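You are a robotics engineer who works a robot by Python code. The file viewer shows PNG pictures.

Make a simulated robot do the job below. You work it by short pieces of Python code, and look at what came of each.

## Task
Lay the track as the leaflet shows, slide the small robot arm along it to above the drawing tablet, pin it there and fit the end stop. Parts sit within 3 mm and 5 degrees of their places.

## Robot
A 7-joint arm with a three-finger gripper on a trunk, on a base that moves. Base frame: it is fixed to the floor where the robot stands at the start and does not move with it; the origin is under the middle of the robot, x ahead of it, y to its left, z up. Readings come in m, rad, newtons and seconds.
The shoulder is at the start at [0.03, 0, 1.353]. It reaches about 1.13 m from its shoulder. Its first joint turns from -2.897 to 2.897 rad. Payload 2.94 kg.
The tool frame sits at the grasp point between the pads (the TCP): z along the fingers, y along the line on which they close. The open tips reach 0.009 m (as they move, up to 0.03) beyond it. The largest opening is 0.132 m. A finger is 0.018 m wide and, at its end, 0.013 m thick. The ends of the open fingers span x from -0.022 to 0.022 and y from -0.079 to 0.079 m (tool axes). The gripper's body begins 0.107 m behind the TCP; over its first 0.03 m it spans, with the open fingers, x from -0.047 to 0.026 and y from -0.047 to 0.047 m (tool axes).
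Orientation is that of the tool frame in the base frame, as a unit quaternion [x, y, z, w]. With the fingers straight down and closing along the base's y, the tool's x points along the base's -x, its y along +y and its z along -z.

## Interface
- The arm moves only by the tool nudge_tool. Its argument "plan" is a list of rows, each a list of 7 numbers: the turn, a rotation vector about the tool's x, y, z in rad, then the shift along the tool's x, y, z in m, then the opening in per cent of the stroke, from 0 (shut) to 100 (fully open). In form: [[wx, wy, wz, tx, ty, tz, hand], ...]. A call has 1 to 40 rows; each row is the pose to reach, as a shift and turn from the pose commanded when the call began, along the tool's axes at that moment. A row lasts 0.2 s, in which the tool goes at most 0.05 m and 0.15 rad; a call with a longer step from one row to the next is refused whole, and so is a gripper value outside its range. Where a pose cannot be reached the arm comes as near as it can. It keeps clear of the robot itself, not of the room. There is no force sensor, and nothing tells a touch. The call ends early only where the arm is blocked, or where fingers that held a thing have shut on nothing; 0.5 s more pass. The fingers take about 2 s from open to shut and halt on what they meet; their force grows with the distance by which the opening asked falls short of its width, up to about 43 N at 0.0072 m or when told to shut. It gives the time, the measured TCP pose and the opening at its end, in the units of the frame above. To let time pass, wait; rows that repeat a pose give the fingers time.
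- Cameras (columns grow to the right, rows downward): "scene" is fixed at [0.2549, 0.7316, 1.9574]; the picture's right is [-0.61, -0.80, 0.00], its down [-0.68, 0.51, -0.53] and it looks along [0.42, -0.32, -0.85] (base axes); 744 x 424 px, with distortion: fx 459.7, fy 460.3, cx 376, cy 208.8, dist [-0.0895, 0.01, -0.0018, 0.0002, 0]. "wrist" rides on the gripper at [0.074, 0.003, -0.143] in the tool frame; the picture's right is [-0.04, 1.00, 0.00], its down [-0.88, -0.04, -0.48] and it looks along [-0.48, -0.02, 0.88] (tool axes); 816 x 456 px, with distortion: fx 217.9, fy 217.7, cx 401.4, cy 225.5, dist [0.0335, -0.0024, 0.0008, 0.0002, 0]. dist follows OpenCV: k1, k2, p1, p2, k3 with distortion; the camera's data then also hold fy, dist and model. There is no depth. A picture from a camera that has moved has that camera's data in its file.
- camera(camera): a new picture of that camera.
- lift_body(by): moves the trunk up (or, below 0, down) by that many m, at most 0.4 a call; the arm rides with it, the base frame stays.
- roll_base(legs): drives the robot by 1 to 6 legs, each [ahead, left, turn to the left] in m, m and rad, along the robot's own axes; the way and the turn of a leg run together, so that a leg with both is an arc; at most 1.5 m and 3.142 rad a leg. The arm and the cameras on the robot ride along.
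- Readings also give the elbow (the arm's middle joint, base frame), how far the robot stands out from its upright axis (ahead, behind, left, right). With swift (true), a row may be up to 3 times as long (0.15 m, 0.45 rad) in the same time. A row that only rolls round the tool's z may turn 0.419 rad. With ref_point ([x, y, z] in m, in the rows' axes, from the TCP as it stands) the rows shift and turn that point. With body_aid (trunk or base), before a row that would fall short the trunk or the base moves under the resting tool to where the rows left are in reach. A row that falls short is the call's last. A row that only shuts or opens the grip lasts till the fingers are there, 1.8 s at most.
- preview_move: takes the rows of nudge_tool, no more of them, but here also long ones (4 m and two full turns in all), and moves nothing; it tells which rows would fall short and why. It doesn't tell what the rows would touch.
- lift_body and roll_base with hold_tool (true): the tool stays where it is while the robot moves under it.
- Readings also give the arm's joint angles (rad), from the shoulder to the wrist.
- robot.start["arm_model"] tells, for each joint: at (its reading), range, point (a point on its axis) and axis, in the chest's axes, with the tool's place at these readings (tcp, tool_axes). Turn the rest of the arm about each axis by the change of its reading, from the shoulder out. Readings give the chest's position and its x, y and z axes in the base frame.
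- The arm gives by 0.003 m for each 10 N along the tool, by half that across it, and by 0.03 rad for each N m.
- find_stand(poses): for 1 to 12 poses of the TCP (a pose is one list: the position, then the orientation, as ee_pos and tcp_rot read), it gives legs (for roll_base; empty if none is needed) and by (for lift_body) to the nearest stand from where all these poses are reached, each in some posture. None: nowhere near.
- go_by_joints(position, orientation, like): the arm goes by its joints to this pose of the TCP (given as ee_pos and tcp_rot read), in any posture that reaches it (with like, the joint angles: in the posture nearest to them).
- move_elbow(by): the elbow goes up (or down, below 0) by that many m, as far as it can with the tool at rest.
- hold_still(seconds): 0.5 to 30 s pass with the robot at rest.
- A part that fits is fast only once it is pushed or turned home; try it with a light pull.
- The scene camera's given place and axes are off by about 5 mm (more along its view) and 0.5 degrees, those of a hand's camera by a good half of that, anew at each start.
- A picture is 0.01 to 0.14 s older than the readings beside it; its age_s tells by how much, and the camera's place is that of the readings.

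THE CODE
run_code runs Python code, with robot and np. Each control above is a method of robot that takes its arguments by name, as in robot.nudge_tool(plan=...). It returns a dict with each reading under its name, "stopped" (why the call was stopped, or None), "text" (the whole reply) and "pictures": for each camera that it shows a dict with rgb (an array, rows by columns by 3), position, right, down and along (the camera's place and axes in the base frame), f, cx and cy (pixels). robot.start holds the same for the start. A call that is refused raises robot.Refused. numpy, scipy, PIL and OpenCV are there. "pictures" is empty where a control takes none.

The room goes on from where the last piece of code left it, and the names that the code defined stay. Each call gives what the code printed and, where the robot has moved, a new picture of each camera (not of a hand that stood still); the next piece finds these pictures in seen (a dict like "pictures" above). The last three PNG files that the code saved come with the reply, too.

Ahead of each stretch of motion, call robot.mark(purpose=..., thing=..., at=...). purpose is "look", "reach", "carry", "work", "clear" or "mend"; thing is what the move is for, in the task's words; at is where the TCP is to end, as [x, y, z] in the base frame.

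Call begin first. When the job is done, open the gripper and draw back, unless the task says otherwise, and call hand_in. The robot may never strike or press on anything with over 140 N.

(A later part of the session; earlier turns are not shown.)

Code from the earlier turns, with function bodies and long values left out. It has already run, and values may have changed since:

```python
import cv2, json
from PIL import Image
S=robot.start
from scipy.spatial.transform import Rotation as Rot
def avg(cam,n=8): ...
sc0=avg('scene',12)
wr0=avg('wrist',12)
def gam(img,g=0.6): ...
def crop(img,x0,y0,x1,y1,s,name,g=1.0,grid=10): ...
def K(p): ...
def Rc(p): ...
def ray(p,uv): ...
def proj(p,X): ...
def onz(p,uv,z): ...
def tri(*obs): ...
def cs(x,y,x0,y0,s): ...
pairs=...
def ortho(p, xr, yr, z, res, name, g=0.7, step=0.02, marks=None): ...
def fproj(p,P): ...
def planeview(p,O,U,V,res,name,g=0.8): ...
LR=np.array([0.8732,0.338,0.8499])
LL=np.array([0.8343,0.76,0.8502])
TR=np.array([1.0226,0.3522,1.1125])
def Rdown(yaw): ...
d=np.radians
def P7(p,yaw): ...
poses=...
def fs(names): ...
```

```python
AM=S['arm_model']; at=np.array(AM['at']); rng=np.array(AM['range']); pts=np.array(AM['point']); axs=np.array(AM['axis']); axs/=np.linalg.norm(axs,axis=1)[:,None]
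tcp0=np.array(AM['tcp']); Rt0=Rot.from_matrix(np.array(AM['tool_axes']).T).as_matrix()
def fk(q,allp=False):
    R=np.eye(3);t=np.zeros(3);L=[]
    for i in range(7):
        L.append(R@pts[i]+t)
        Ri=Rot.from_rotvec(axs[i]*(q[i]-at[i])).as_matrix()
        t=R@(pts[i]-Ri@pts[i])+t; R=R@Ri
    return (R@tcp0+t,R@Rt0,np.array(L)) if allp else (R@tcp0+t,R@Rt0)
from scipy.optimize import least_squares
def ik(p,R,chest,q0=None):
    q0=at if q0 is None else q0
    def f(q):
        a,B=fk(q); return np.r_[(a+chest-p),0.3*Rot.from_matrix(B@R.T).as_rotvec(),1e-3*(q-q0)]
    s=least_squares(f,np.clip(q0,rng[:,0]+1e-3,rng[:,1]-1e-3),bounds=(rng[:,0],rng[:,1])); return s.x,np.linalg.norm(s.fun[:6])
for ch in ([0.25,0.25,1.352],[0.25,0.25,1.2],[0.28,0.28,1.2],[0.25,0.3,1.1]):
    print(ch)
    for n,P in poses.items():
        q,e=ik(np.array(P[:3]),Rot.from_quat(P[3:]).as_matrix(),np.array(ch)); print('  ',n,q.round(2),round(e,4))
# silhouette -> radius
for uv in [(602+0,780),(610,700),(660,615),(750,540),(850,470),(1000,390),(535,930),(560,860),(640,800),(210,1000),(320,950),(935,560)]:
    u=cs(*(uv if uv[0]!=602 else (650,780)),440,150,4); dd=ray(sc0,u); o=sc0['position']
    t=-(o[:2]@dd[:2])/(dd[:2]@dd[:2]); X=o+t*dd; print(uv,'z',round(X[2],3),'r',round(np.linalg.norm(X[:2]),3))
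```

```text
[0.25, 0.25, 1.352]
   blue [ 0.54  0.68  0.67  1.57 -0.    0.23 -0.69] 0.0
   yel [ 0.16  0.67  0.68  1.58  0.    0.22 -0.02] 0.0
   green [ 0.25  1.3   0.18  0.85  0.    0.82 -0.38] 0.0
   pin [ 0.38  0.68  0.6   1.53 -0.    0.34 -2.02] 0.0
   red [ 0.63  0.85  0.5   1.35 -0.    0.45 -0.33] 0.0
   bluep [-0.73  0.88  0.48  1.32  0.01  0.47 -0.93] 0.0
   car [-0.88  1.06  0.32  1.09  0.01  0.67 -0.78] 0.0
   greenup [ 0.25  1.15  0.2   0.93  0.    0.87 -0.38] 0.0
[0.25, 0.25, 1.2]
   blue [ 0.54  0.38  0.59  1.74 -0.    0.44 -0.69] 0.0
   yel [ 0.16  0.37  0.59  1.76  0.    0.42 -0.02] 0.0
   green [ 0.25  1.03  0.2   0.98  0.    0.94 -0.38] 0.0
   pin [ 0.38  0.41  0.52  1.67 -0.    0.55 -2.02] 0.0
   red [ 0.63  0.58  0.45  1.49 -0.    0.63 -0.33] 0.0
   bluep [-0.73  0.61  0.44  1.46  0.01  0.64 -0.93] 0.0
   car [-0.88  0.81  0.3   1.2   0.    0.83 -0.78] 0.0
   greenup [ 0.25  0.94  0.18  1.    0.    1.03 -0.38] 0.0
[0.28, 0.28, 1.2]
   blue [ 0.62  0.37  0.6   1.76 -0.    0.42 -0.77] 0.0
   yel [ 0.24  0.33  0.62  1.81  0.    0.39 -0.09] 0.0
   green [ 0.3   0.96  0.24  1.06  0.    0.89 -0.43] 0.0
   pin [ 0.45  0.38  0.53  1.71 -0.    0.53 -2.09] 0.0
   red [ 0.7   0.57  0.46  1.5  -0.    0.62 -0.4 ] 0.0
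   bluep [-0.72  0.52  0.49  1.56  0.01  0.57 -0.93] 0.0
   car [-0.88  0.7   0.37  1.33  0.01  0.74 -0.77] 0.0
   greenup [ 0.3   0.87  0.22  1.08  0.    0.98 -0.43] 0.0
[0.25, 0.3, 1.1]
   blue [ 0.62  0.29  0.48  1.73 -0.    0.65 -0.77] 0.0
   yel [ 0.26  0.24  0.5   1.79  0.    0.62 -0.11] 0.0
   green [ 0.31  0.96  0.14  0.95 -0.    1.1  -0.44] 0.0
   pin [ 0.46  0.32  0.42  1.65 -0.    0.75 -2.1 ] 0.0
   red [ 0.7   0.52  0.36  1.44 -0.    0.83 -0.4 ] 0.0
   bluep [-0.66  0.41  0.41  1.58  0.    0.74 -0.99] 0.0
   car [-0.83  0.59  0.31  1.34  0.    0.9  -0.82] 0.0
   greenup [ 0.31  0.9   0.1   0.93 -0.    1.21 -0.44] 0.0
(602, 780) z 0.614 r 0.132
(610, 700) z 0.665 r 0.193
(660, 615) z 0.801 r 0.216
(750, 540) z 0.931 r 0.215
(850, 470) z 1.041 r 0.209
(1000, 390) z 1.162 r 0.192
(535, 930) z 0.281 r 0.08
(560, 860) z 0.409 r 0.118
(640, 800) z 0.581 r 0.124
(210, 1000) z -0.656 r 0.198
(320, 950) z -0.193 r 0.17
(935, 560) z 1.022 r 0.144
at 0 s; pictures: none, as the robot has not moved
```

```python
cmd_p=np.array(S['ee_pos']); cmd_R=Rot.from_quat(S['tcp_rot'])
def row(p,R,h,p0=None,R0=None):
    p0=cmd_p if p0 is None else p0; R0=cmd_R if R0 is None else R0
    return [float(v) for v in np.r_[(R0.inv()*R).as_rotvec(),R0.inv().apply(np.array(p)-p0),h]]
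for st in ([0.21,0.24,0],[0.21,0.24,-0.12],[0.21,0.18,0]):
  for n in ['green','greenup','car','bluep','red']:
    P=poses[n]
    r=robot.preview_move(plan=[row(np.array(P[:3])-st,Rot.from_quat(P[3:]),100)]); print(st,n,r['text'])
```

```text
[0.21, 0.24, 0] green every row is in reach
[0.21, 0.24, 0] greenup every row is in reach
[0.21, 0.24, 0] car every row is in reach
[0.21, 0.24, 0] bluep every row is in reach
[0.21, 0.24, 0] red every row is in reach
[0.21, 0.24, -0.12] green every row is in reach
[0.21, 0.24, -0.12] greenup every row is in reach
[0.21, 0.24, -0.12] car every row is in reach
[0.21, 0.24, -0.12] bluep every row is in reach
[0.21, 0.24, -0.12] red every row is in reach
[0.21, 0.18, 0] green every row is in reach
[0.21, 0.18, 0] greenup every row is in reach
[0.21, 0.18, 0] car every row is in reach
[0.21, 0.18, 0] bluep every row is in reach
[0.21, 0.18, 0] red every row is in reach
at 0 s; pictures: scene, wrist
```

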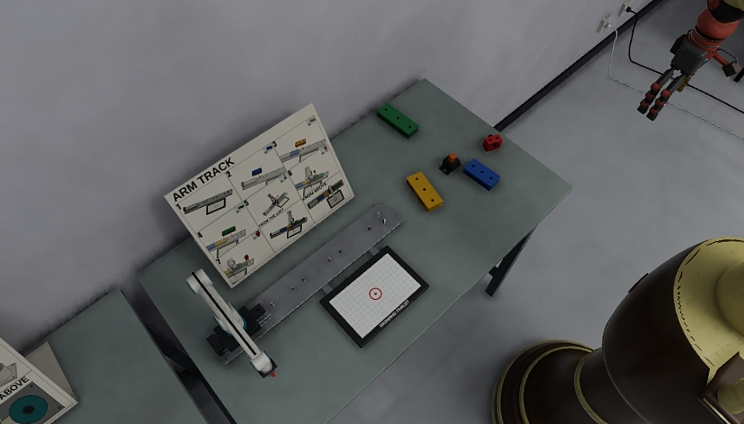

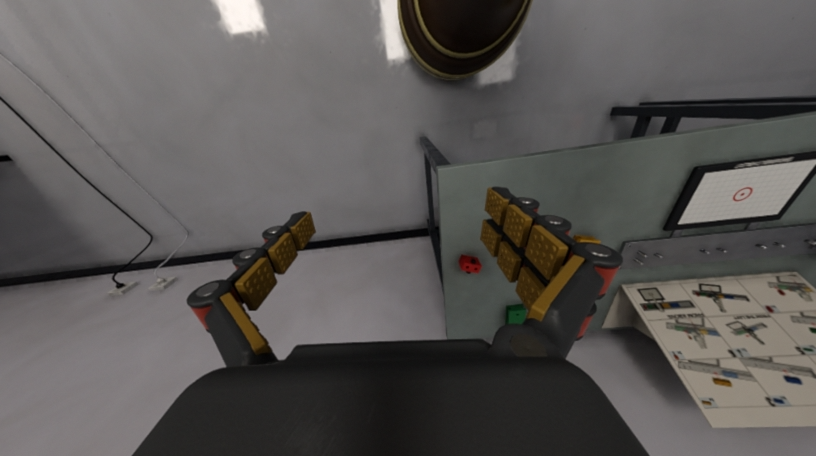

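```python
robot.mark(purpose='reach',thing='blue track piece',at=[0.66,-0.043,1.2])
r=robot.roll_base(legs=[[0.205,0.24,0.0]])
print(r['text'])
last=r
views={}
wr0['ee']=np.array(S['ee_pos']); wr0['q']=np.array(S['tcp_rot']); wr0['st']={k:v for k,v in S.items() if k not in('pictures','arm_model')}
views['w0']=wr0
def snap(name,n=8):
    p=avg('wrist',n); p['ee']=np.array(last['ee_pos']); p['q']=np.array(last['tcp_rot']); p['st']={k:v for k,v in last.items() if k!='pictures'}; views[name]=p; return p
w1=snap('w1')
for p in (wr0,w1):
    Rr=Rot.from_quat(p['q']); print(Rr.inv().apply(p['position']-p['ee']), (Rr.inv()*Rot.from_matrix(Rc(p))).as_rotvec())
```

```text
time_s: 2.9
ee_pos: [0.6569, -0.0479, 1.2003]
tcp_rot: [0.0, 1.0, 0.001, 0.0]
width: 0.1321
joint angles: [0.59, 0.148, 0.426, 1.801, 0.002, 0.764, -0.592]
elbow: [0.3849, 0.1282, 1.7384]
trunk travel left (down, up): [-0.416, 0.124]
robot x, y, heading: [0.2027, 0.2328, 0.002]
stands out: [0.522, 0.27, 0.293, 0.371]
chest position: [0.2076, 0.2356, 1.3522]
chest axes: [[1.0, -0.0018, -0.0037], [0.0019, 1.0, 0.0009], [0.0037, -0.0009, 1.0]]
[ 0.0734  0.003  -0.1423] [-0.3825 -0.3985  1.5766]
[ 0.0739  0.0044 -0.1407] [-0.3802 -0.3985  1.5811]
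at 3 s; pictures: scene, wrist
```

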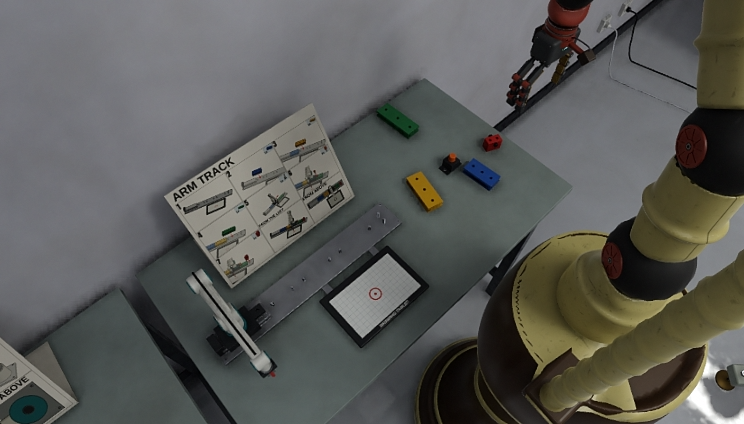

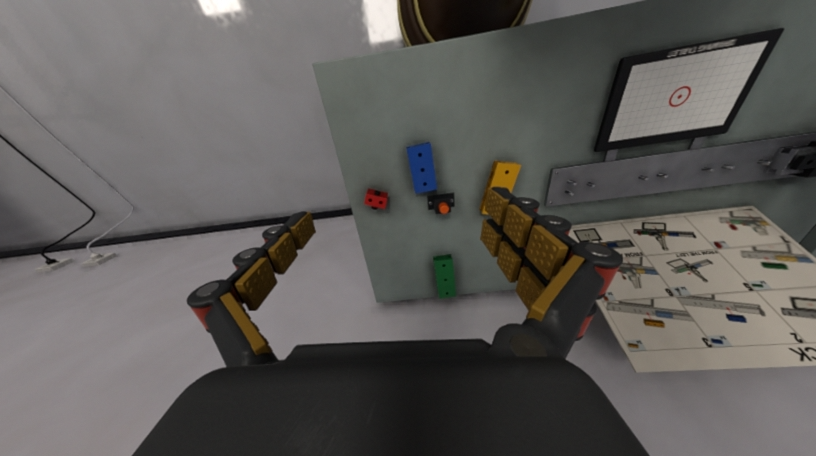

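```python
def blob(p,uv,rad=4,ch=None,dark=True,it=4):
    im=p['f32'].sum(2) if ch is None else p['f32']@np.array(ch,float)
    c=np.array(uv,float)
    for _ in range(it):
        x0,y0=int(round(c[0])),int(round(c[1])); R=int(rad+3)
        X,Y=np.meshgrid(np.arange(x0-R,x0+R+1),np.arange(y0-R,y0+R+1)); V=im[Y,X]
        D=np.hypot(X-c[0],Y-c[1]); bg=np.median(V[(D>rad)&(D<rad+1.5)])
        W=(bg-V) if dark else (V-bg); W=W*(D<=rad); W=np.clip(W-0.25*W.max(),0,None)
        c=np.array([(W*X).sum(),(W*Y).sum()])/W.sum()
    return c
guess={'b0':[0.675,-0.0105],'b1':[0.707,-0.005],'b2':[0.739,0.0],'y0':[0.721,0.177],'y1':[0.763,0.171],'y2':[0.805,0.1645],'g0':[0.972,0.053],'g1':[1.024,0.06],'g2':[1.076,0.067]}
OBS={}
views['s0']=sc0
for k,g in guess.items():
    a=blob(sc0,proj(sc0,g+[0.868]),2.7); OBS[('s0',k)]=a
    if k in('y1','y2'): continue
    b=blob(w1,proj(w1,np.array(g+[0.868])+[-.002,.002,0]),3); OBS[('w1',k)]=b
    print(k,a,b,*tri((sc0,a),(w1,b)))
T=[0.5981,0.4722,0.8556]
for v in('s0','w0','w1'): OBS[(v,'T')]=blob(views[v],proj(views[v],T),3,ch=[0,1,1])
print(tri(*[(views[v],OBS[(v,'T')]) for v in('s0','w0','w1')]))
print(tri(*[(views[v],OBS[(v,'T')]) for v in('w0','w1')]))
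crop(w1['f32'],350,130,530,230,7,'a.png',0.7)
crop(w1['f32'],540,110,816,230,5,'b.png',0.7)
```

```text
b0 [490.4811 177.5369] [419.4952 154.3837] [ 0.6718 -0.0087  0.8712] [array([0.6, 0.5]), array([0.3, 1.1])]
b1 [481.6693 171.5315] [422.0759 169.508 ] [ 0.7034 -0.0034  0.8706] [array([0.6, 0.5]), array([0.2, 1. ])]
b2 [472.9264 165.5372] [424.488  183.5317] [0.735  0.0019 0.8703] [array([0.6, 0.6]), array([0.2, 1.1])]
y0 [432.0655 199.8389] [506.4486 171.6775] [0.7178 0.178  0.8694] [array([0.5, 0.6]), array([0.1, 1. ])]
g0 [409.3384 126.4609] [443.432  265.1278] [0.9692 0.0541 0.8673] [array([0.3, 0.8]), array([-0.1,  1. ])]
g1 [397.3955 117.5957] [445.0741 279.4814] [1.021  0.0608 0.8673] [array([0.3, 0.9]), array([-0.1,  1. ])]
g2 [385.5398 109.2008] [446.6212 292.913 ] [1.0738 0.0678 0.8664] [array([0.2, 0.8]), array([-0.1,  0.9])]
(array([0.5975, 0.4717, 0.8554]), [array([0.6, 0.7]), array([-0.6,  0.5]), array([0.4, 0.6])])
(array([0.5961, 0.4696, 0.8566]), [array([-0.4,  0.1]), array([ 0.4, -0.2])])
at 3 s; pictures: a.png, b.png
```

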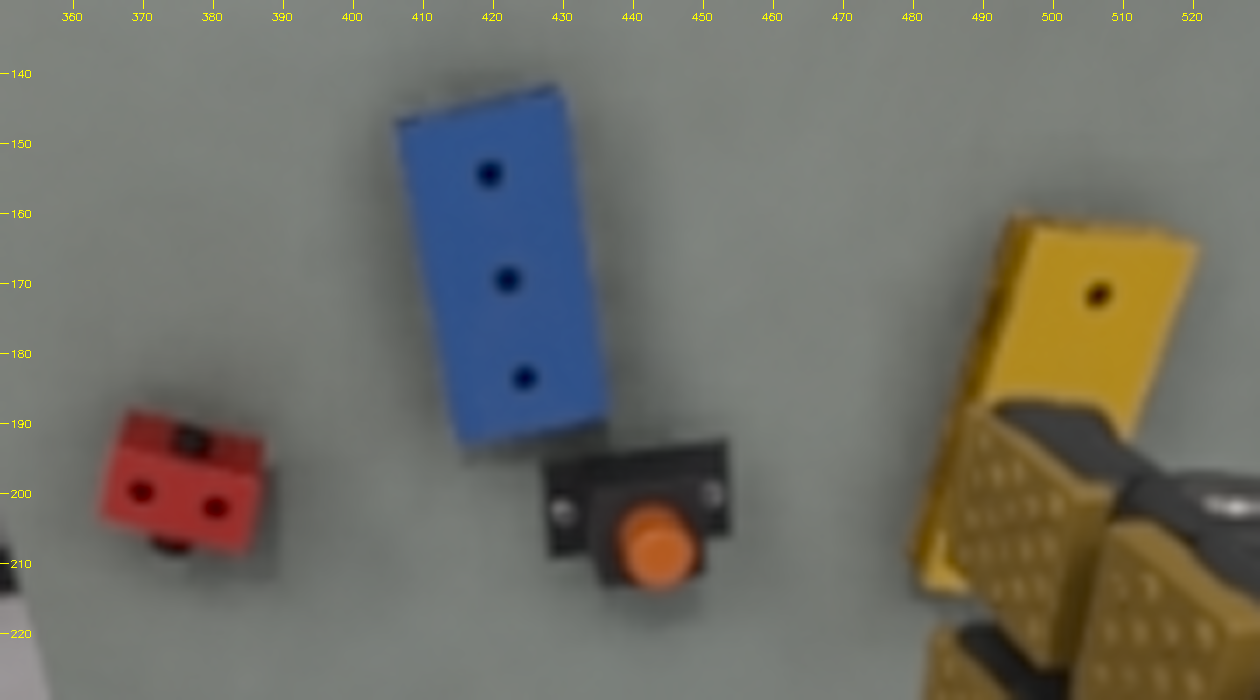

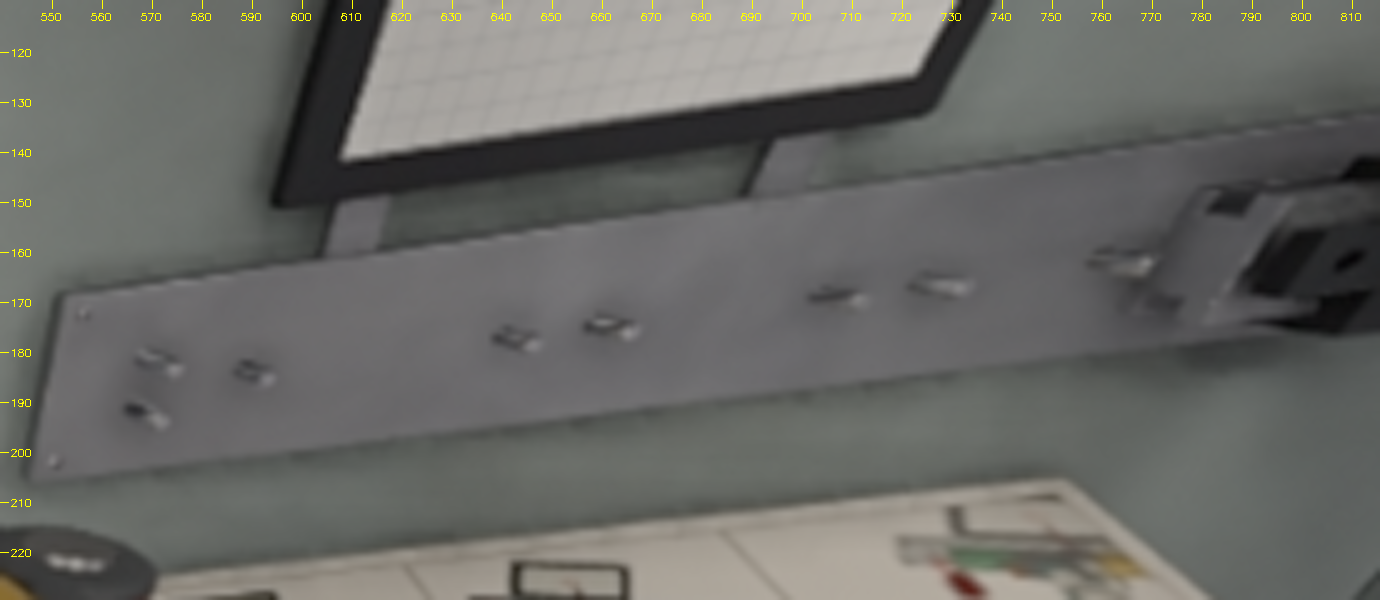

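```python
from scipy.spatial.transform import Slerp
from scipy.interpolate import BSpline
cmd_p=np.array(last['ee_pos']); cmd_R=Rot.from_quat(last['tcp_rot']); cmd_h=100.
w1['cmd']=(cmd_p.copy(),cmd_R)
LOG=[]
def send(PS,RS,HS,**kw):
    global cmd_p,cmd_R,cmd_h,last
    plan=[row(p,R,h) for p,R,h in zip(PS,RS,HS)]
    r=robot.nudge_tool(plan=plan,**kw); last=r
    cmd_p=np.array(PS[-1],float); cmd_R=RS[-1]; cmd_h=HS[-1]
    e=np.array(r['ee_pos'])-cmd_p; er=(Rot.from_quat(r['tcp_rot'])*cmd_R.inv()).as_rotvec()
    LOG.append((cmd_p.copy(),cmd_R,{k:v for k,v in r.items() if k!='pictures'}))
    print('t',r['time_s'],'stopped',r['stopped'],'cmd',cmd_p,'ee',r['ee_pos'],'err mm',(e*1e3).round(1),'rot mrad',(er*1e3).round(1),'w',r['width'],'trunk',r['trunk travel left (down, up)'])
    if r['stopped']: print(r['text'])
    return r
def path(ctrl,R1=None,h1=None,vmax=0.045,wmax=0.13,rs=(0,1),hs=(0,1),nmin=2):
    C=np.array([cmd_p]+[np.array(c,float) for c in ctrl]); k=min(2,len(C)-1)
    kn=np.r_[[0]*k,np.linspace(0,1,len(C)-k+1),[1]*k]; D=BSpline(kn,C,k)(np.linspace(0,1,600))
    s=np.r_[0,np.cumsum(np.linalg.norm(np.diff(D,axis=0),axis=1))]; s=s/max(s[-1],1e-9) if s[-1]>1e-9 else np.linspace(0,1,600)
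    R1=cmd_R if R1 is None else R1; h1=cmd_h if h1 is None else h1
    rv=(R1*cmd_R.inv()).as_rotvec()
    for n in range(nmin,41):
        t=np.arange(n+1)/n; a=0.3
        u=np.where(t<a,t*t/(2*a),np.where(t>1-a,(1-a)-(1-t)**2/(2*a),t-a/2))/(1-a)
        P=np.c_[[np.interp(u,s,D[:,i]) for i in range(3)]].T
        fr=np.clip((u-rs[0])/(rs[1]-rs[0]),0,1); fh=np.clip((u-hs[0])/(hs[1]-hs[0]),0,1)
        if np.linalg.norm(np.diff(P,axis=0),axis=1).max()<=vmax and np.diff(fr).max()*np.linalg.norm(rv)<=wmax: break
    return list(P[1:]),[Rot.from_rotvec(rv*f)*cmd_R for f in fr[1:]],[float(cmd_h+(h1-cmd_h)*f) for f in fh[1:]]
def pct(w): return 100*w/0.132
robot.mark(purpose='reach',thing='blue track piece',at=[0.7034,-0.0034,0.935])
send(*path([[0.7034,-0.0034,1.02],[0.7034,-0.0034,0.935]],Rdown(d(9.5)),pct(0.074),hs=(0,0.6)))
def snap(name,n=8):
    p=avg('wrist',n); p['ee']=np.array(last['ee_pos']); p['q']=np.array(last['tcp_rot']); p['st']={k:v for k,v in last.items() if k!='pictures'}; p['cmd']=(cmd_p.copy(),cmd_R); views[name]=p
    Rr=Rot.from_quat(p['q']); print('cam in ee',Rr.inv().apply(p['position']-p['ee']), (Rr.inv()*Rot.from_matrix(Rc(p))).as_rotvec(),'in cmd',cmd_R.inv().apply(p['position']-cmd_p),(cmd_R.inv()*Rot.from_matrix(Rc(p))).as_rotvec())
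    return p
w2=snap('w2'); s2=avg('scene'); print(last['text']); print(list(last['pictures']))
crop(w2['f32'],280,110,540,340,5,'a.png',0.7)
crop(s2['f32'],430,90,560,210,9,'b.png',0.6)
```

```text
t 5.9 stopped None cmd [ 0.7034 -0.0034  0.935 ] ee [0.7014, -0.0027, 0.9355] err mm [-2.   0.7  0.5] rot mrad [ 1.7  4.2 -1.7] w 0.0734 trunk [-0.416, 0.124]
cam in ee [ 0.0744  0.0042 -0.1418] [-0.3809 -0.3997  1.5754] in cmd [ 0.0757  0.0051 -0.1426] [-0.3794 -0.3954  1.5781]
time_s: 5.9
ee_pos: [0.7014, -0.0027, 0.9355]
tcp_rot: [-0.082, 0.997, 0.001, -0.002]
width: 0.0734
joint angles: [0.471, 0.574, 0.627, 1.602, -0.002, 0.337, -0.635]
elbow: [0.5394, 0.0768, 1.5815]
joints allow a turn about the tool's z of: [3.491, -2.269]
trunk travel left (down, up): [-0.416, 0.124]
robot x, y, heading: [0.2026, 0.2328, 0.002]
stands out: [0.563, 0.27, 0.293, 0.297]
chest position: [0.2082, 0.2339, 1.3515]
chest axes: [[1.0, -0.0019, -0.0046], [0.0019, 1.0, 0.0011], [0.0046, -0.0011, 1.0]]
[]
at 6 s; pictures: scene, wrist, a.png, b.png
```

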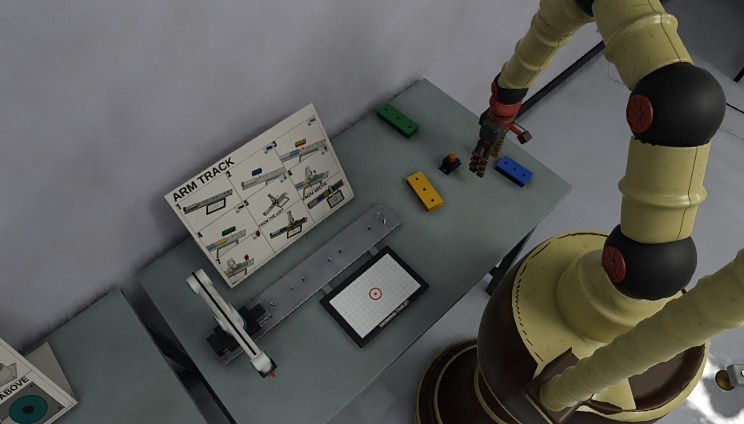

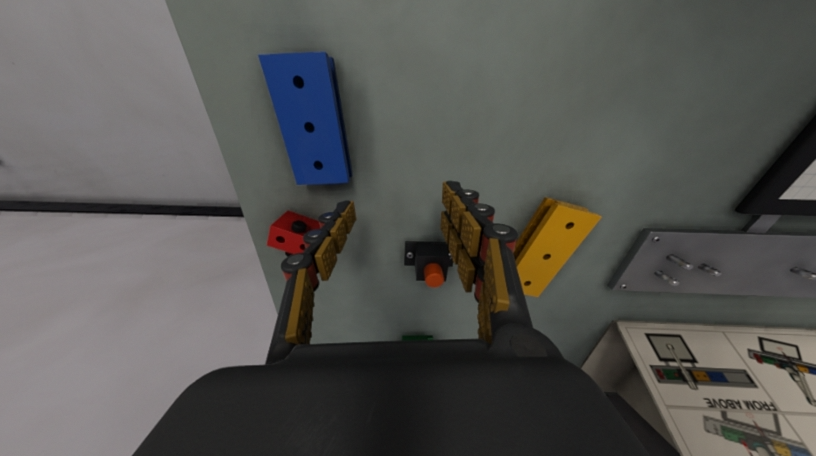

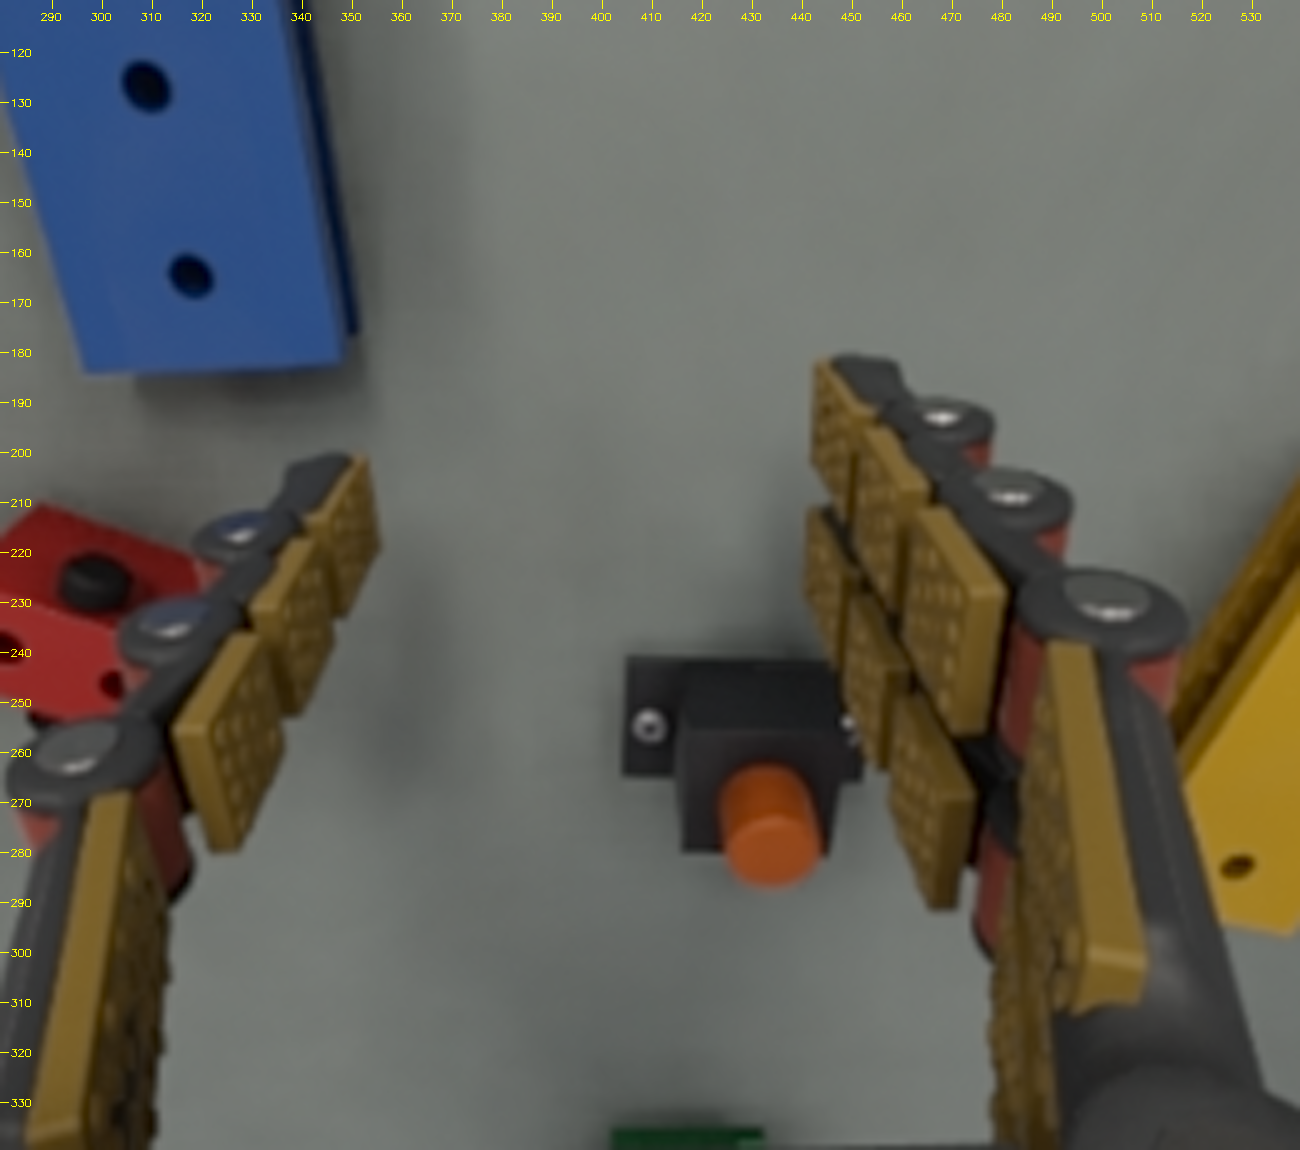

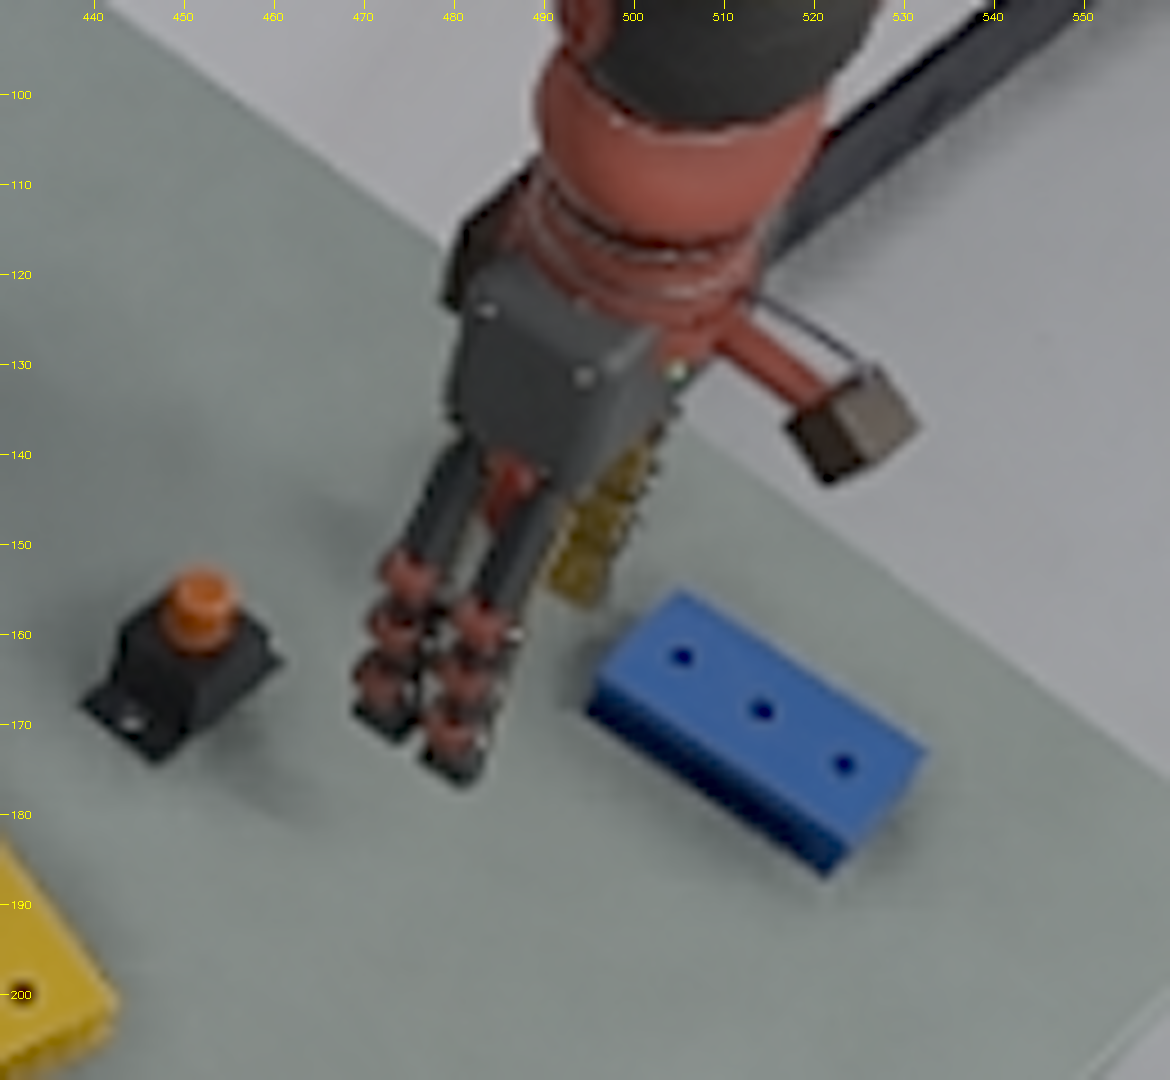

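```python
views['s2']=s2
for k,(a,b) in {'B0':((523.5,174.3),(298,81)),'B1':((514.3,168.3),(309,127)),'B2':((505.4,162.4),(318,165))}.items():
    OBS[('s0',k)]=blob(s2,a,2.7); OBS[('w2',k)]=blob(w2,b,8.5); print(k,*tri((s2,OBS[('s0',k)]),(w2,OBS[('w2',k)])))
for k,b in {'y0':(570,225),'y1':(547,256),'y2':(527,283)}.items():
    OBS[('w2',k)]=blob(w2,b,5.5 if k!='y2' else 4.5); print(k,*tri((sc0,OBS[('s0',k)]),(w2,OBS[('w2',k)])), blob(s2,OBS[('s0',k)],2.7)-OBS[('s0',k)])
for k in('g0','g2'): print(k,blob(s2,OBS[('s0',k)],2.7)-OBS[('s0',k)])
# red holes, plate screws
OBS[('s0','r0')]=blob(sc0,pairs['redhole1'][0],1.8,ch=[1,0,0]);OBS[('s0','r1')]=blob(sc0,pairs['redhole2'][0],1.8,ch=[1,0,0])
OBS[('w0','r0')]=blob(wr0,pairs['redhole1'][1],2.2,ch=[1,0,0]);OBS[('w0','r1')]=blob(wr0,pairs['redhole2'][1],2.2,ch=[1,0,0])
OBS[('w1','r0')]=blob(w1,(380.4,202),2.8,ch=[1,0,0]);OBS[('w1','r1')]=blob(w1,(369.7,199.8),2.8,ch=[1,0,0])
OBS[('w2','r1')]=blob(w2,(280.5,239),5,ch=[1,0,0])
OBS[('w0','g0')]=blob(wr0,pairs['greenhole'][1],2.5)
for k in('r0','r1'): print(k,tri(*[(views[v],uv) for (v,kk),uv in OBS.items() if kk==k]))
crop(w2['f32'],600,200,816,320,6,'a.png',0.7)
im=w2['f32'][310:456,600:816][::-1,::-1]
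crop(im,0,0,216,146,6,'b.png',0.8,0)
```

```text
B0 [ 0.6209 -0.0909  0.8763] [array([ 0.1, -0. ]), array([0.4, 0.5])]
B1 [ 0.6519 -0.0851  0.8769] [array([0.3, 0.1]), array([0.7, 1. ])]
B2 [ 0.6832 -0.0802  0.8761] [array([0.4, 0.2]), array([0.4, 1.4])]
y0 [0.7173 0.1791 0.871 ] [array([0.4, 0.6]), array([-0.3,  1.8])] [-0.0111 -0.0031]
y1 [0.7595 0.1734 0.8707] [array([0.4, 0.7]), array([-0.4,  1.9])] [ 0.0232 -0.0029]
y2 [0.8009 0.1671 0.8707] [array([0.2, 0.6]), array([-0.4,  1.5])] [0.0619 0.0048]
g0 [ 0.0141 -0.0162]
g2 [-0.0227 -0.0515]
r0 (array([ 0.7691, -0.0987,  0.8837]), [array([0.6, 0.8]), array([-0.1,  0.2]), array([0.2, 1. ])])
r1 (array([ 0.7623, -0.1216,  0.8835]), [array([0.5, 0.8]), array([-0.1,  0.2]), array([0.4, 0.9]), array([-0.7,  0.3])])
at 6 s; pictures: a.png, b.png
```

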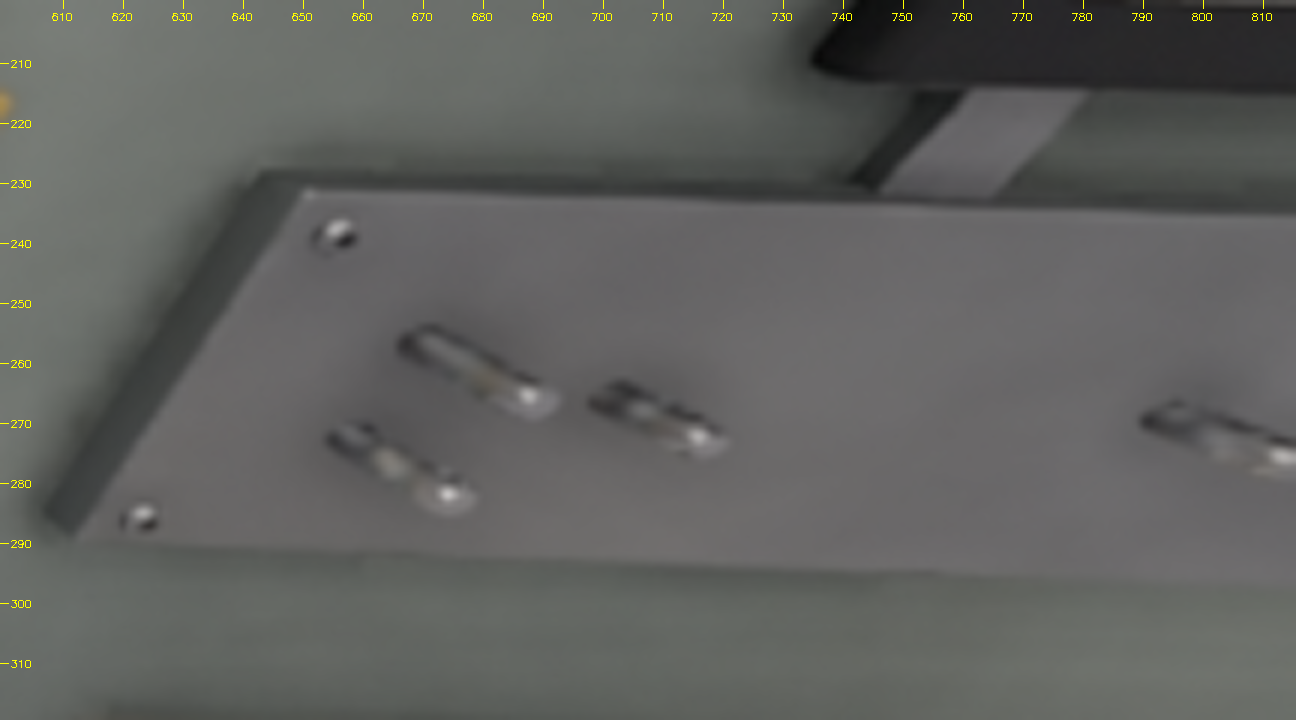

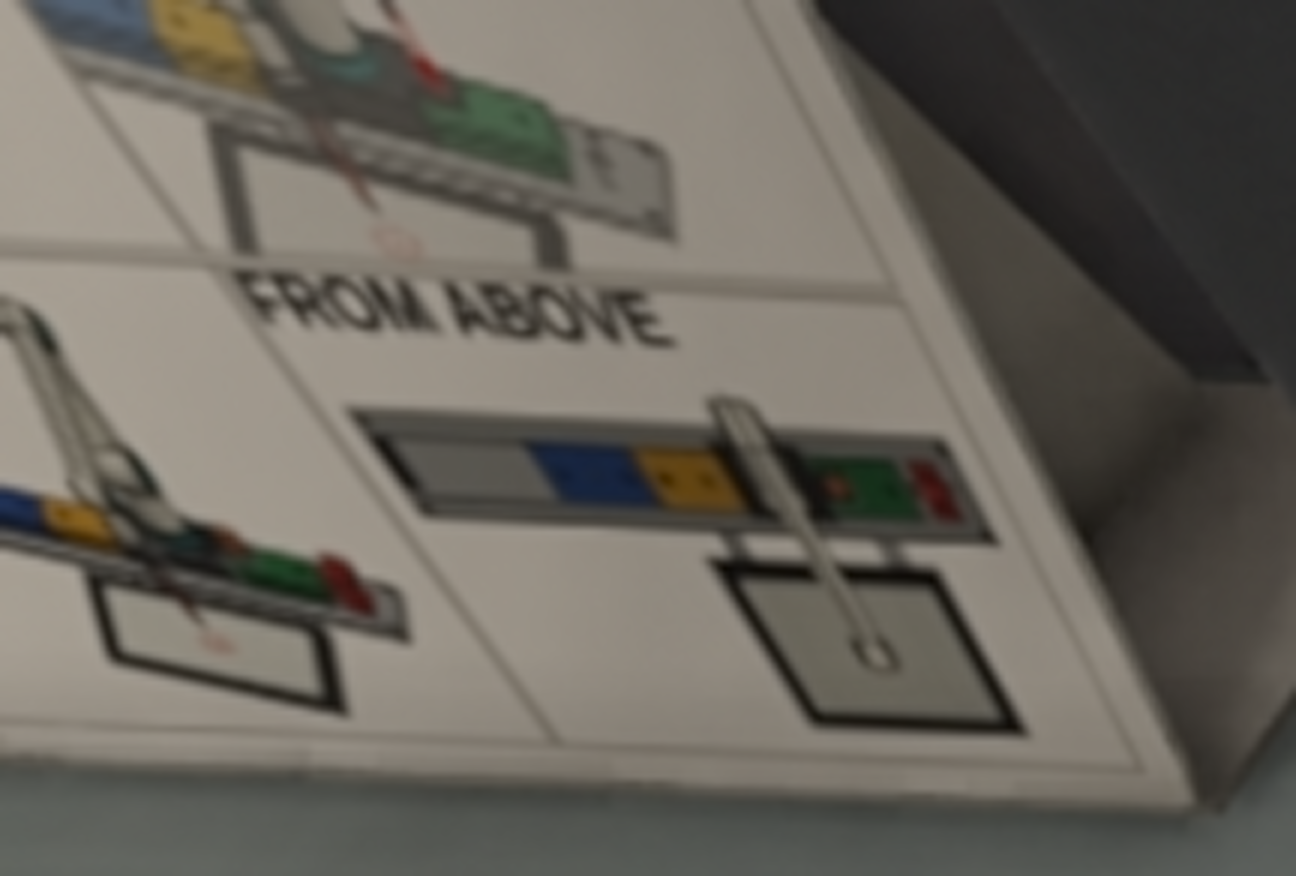

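```python
def corner(p,uv,w=3):
    g=p['f32'].mean(2).astype(np.float32); c=np.array(uv,np.float32).reshape(1,1,2)
    return cv2.cornerSubPix(g,c,(w,w),(-1,-1),(3,50,1e-3)).ravel().astype(float)
for k in('tabR_far','tabR_near','tabL_far'):
    OBS[('s0',k)]=corner(sc0,pairs[k][0]); OBS[('w0',k)]=corner(wr0,pairs[k][1])
    X,_=tri((sc0,OBS[('s0',k)]),(wr0,OBS[('w0',k)])); OBS[('w1',k)]=corner(w1,proj(w1,X))
    print(k,tri(*[(views[v],uv) for (v,kk),uv in OBS.items() if kk==k]))
def adj(p,dx,dv=None):
    # dx: correction in camera frame (t,r); dv: per-view correction in world frame
    q=dict(p); R=Rc(p); pos=p['position']+R@dx[:3]; R=R@Rot.from_rotvec(dx[3:]).as_matrix()
    if dv is not None: pos=pos+dv[:3]; R=Rot.from_rotvec(dv[3:]).as_matrix()@R
    q['position']=pos; q['right'],q['down'],q['along']=R.T; return q
SIG={}
def BA(extra=None,verbose=True):
    global CAM,PT,HE,SCN,DV,COV
    vs=sorted({v for v,k in OBS if v!='s0'}); ks=sorted({k for v,k in OBS})
    X0=[]
    for k in ks:
        o=[(views[v],uv) for (v,kk),uv in OBS.items() if kk==k]
        X0.append(tri(*o)[0] if len(o)>1 else onz(o[0][0],o[0][1],0.87))
        if not 0.8<X0[-1][2]<1.2: X0[-1]=onz(o[0][0],o[0][1],0.87)
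    x0=np.r_[np.zeros(12+6*len(vs)),np.ravel(X0)]
    byv={v:([ks.index(k) for (vv,k) in OBS if vv==v],np.array([uv for (vv,k),uv in OBS.items() if vv==v]),np.array([SIG.get((vv,k),SIG.get(k,0.15)) for (vv,k) in OBS if vv==v])) for v in vs+['s0']}
    def un(x):
        cams={'s0':adj(sc0,x[:6])}
        for i,v in enumerate(vs): cams[v]=adj(views[v],x[6:12],x[12+6*i:18+6*i])
        return cams,x[12+6*len(vs):].reshape(-1,3)
    def f(x):
        cams,X=un(x); r=[]
        for v,(ix,uv,sg) in byv.items(): r.append(((fproj(cams[v],X[ix])-uv)/sg[:,None]).ravel())
        r.append(x[:6]/[.003,.003,.006,.005,.005,.005]); r.append(x[6:12]/[.002,.002,.003,.003,.003,.003])
        r.append((x[12:12+6*len(vs)].reshape(-1,6)/[.0005,.0005,.0005,.0015,.0015,.0015]).ravel())
        r.append(np.array(cons(dict(zip(ks,X)))))
        return np.concatenate(r)
    s=least_squares(f,x0,x_scale=1e-3,loss='soft_l1',f_scale=2.)
    CAM,X=un(s.x); PT=dict(zip(ks,X)); SCN=s.x[:6]; HE=s.x[6:12]; DV={v:s.x[12+6*i:18+6*i] for i,v in enumerate(vs)}
    COV=np.linalg.inv(s.jac.T@s.jac); sd=np.sqrt(np.diag(COV))
    print('cost',round(s.cost,1),'scene',(SCN*1e3).round(1),'HE',(HE*1e3).round(1),'sd',(sd[6:12]*1e3).round(1))
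    if verbose:
        for v in vs: print(v,(DV[v]*1e3).round(1))
        for i,k in enumerate(ks): print(k,PT[k],(sd[12+6*len(vs)+3*i:][:3]*1e3).round(1),{v:(fproj(CAM[v],PT[k])[0]-uv).round(1).tolist() for (v,kk),uv in OBS.items() if kk==k})
for k in('tabR_far','tabR_near','tabL_far'): SIG[k]=0.4
def cons(P):
    r=[]; hs=[k for k in P if k[0] in 'bByg' and len(k)==2]; zm=np.mean([P[k][2] for k in hs])
    r+=[(P[k][2]-zm)/1e-4 for k in hs]
    r+=[(P[k][2]-P['T'][2])/2e-4 for k in P if k.startswith('tab')]
    r.append((P['r0'][2]-P['r1'][2])/1e-4)
    for c in 'bByg': r+=list((P[c+'0']+P[c+'2']-2*P[c+'1'])[:2]/1e-4)
    r.append((np.linalg.norm(P['b0']-P['b2'])-np.linalg.norm(P['B0']-P['B2']))/1e-4)
    return r
BA()
for c in 'bByg':
    v=PT[c+'2']-PT[c+'0']; print(c,np.linalg.norm(v),np.degrees(np.arctan2(v[1],v[0])))
print(np.linalg.norm(PT['r0']-PT['r1']),np.linalg.norm(PT['tabR_far']-PT['tabL_far']),np.linalg.norm(PT['tabR_far']-PT['tabR_near']))
```

```text
tabR_far (array([0.6691, 0.3766, 0.8561]), [array([0.6, 0.8]), array([-0.4,  0.6]), array([0.4, 0.6])])
tabR_near (array([0.544 , 0.3656, 0.8557]), [array([0.6, 0.6]), array([-0.4,  0.6]), array([0.2, 0.5])])
tabL_far (array([0.6515, 0.5782, 0.8551]), [array([0.6, 0.7]), array([-0.8,  0.5]), array([0.7, 0.5])])
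cost 7.0 scene [ 0.6  1.4  3.  -1.4  1.6 -1.5] HE [ 0.3  0.2 -1.3  0.   1.6  0.2] sd [1.8 1.8 2.8 1.8 1.9 1.9]
w0 [-0.   0.1 -0.2 -0.2  0.5 -0.3]
w1 [ 0.1  0.1  0.4  0.7 -1.   2.4]
w2 [-0.1 -0.2 -0.2 -0.2  0.4 -1.6]
B0 [ 0.6196 -0.0933  0.8712] [2.2 2.  2.9] {'s0': [-0.1, -0.1], 'w2': [-0.0, 0.0]}
B1 [ 0.6512 -0.0878  0.8712] [2.2 2.  2.9] {'s0': [-0.0, -0.0], 'w2': [-0.0, -0.0]}
B2 [ 0.6828 -0.0823  0.8712] [2.2 2.  2.9] {'s0': [-0.1, -0.0], 'w2': [-0.0, -0.0]}
T [0.5952 0.4718 0.8583] [2.2 2.1 3. ] {'s0': [0.0, -0.0], 'w0': [0.0, -0.0], 'w1': [0.0, 0.0]}
b0 [ 0.67   -0.0075  0.8712] [2.2 2.  2.9] {'s0': [0.1, 0.1], 'w1': [0.0, 0.0]}
b1 [ 0.7016 -0.002   0.8712] [2.2 2.  2.9] {'s0': [-0.0, -0.0], 'w1': [0.0, -0.0]}
b2 [0.7331 0.0034 0.8712] [2.2 2.  2.9] {'s0': [-0.0, -0.0], 'w1': [0.0, 0.1]}
g0 [0.9644 0.0564 0.8712] [2.5 2.2 2.9] {'s0': [0.0, -0.0], 'w1': [-0.0, -0.0], 'w0': [0.0, -0.0]}
g1 [1.0159 0.0633 0.8712] [2.5 2.3 2.9] {'s0': [-0.1, 0.1], 'w1': [0.0, 0.0]}
g2 [1.0675 0.0703 0.8712] [2.7 2.3 2.9] {'s0': [0.0, -0.1], 'w1': [0.0, -0.0]}
r0 [ 0.7675 -0.0972  0.8848] [2.3 2.1 2.8] {'s0': [0.1, 0.0], 'w0': [0.1, -0.0], 'w1': [-0.0, 0.1]}
r1 [ 0.7608 -0.1204  0.8848] [2.3 2.1 2.8] {'s0': [0.1, -0.0], 'w0': [-0.0, -0.0], 'w1': [-0.0, 0.0], 'w2': [0.0, 0.0]}
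tabL_far [0.6487 0.5779 0.8584] [2.3 2.3 3. ] {'s0': [-0.1, -0.0], 'w0': [-0.1, 0.0], 'w1': [0.1, -0.1]}
tabR_far [0.6668 0.3774 0.8584] [2.2 2.  3. ] {'s0': [-0.1, 0.2], 'w0': [-0.1, 0.1], 'w1': [-0.0, -0.1]}
tabR_near [0.542  0.3661 0.8583] [2.1 2.  3. ] {'s0': [0.0, -0.0], 'w0': [0.0, 0.2], 'w1': [-0.0, -0.1]}
y0 [0.7151 0.1795 0.8712] [2.1 1.9 2.9] {'s0': [-0.0, 0.0], 'w1': [0.0, -0.0], 'w2': [-0.0, 0.0]}
y1 [0.7568 0.1734 0.8713] [2.2 2.  2.9] {'s0': [0.1, 0.1], 'w2': [-0.0, -0.0]}
y2 [0.7984 0.1673 0.8712] [2.2 2.  2.9] {'s0': [-0.1, -0.0], 'w2': [0.0, 0.0]}
b 0.06404055955891005 9.812083217380435
B 0.06405275637029485 9.853063164992454
y 0.08419091017909792 -8.346175785552015
g 0.104015332083233 7.733165479249249
0.02413124407444876 0.20130450047086068 0.12524192787407654
at 6 s; pictures: none, as the robot has not moved
```

```python
def multi(items,name,g=0.7):
    ims=[]
    for it in items:
        crop(*it,'_t.png',g,5); ims.append(np.array(Image.open('_t.png')))
    import os; os.remove('_t.png')
    H=max(i.shape[0] for i in ims); Image.fromarray(np.hstack([np.pad(i,((0,H-i.shape[0]),(0,0),(0,0))) for i in ims])).save(name)
multi([(wr0['f32'],275,200,325,270,13),(wr0['f32'],470,180,520,260,13)],'a.png')
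multi([(w2['f32'],320,190,370,270,13),(w2['f32'],430,172,480,252,13)],'b.png')
```

```text
at 6 s; pictures: a.png, b.png
```

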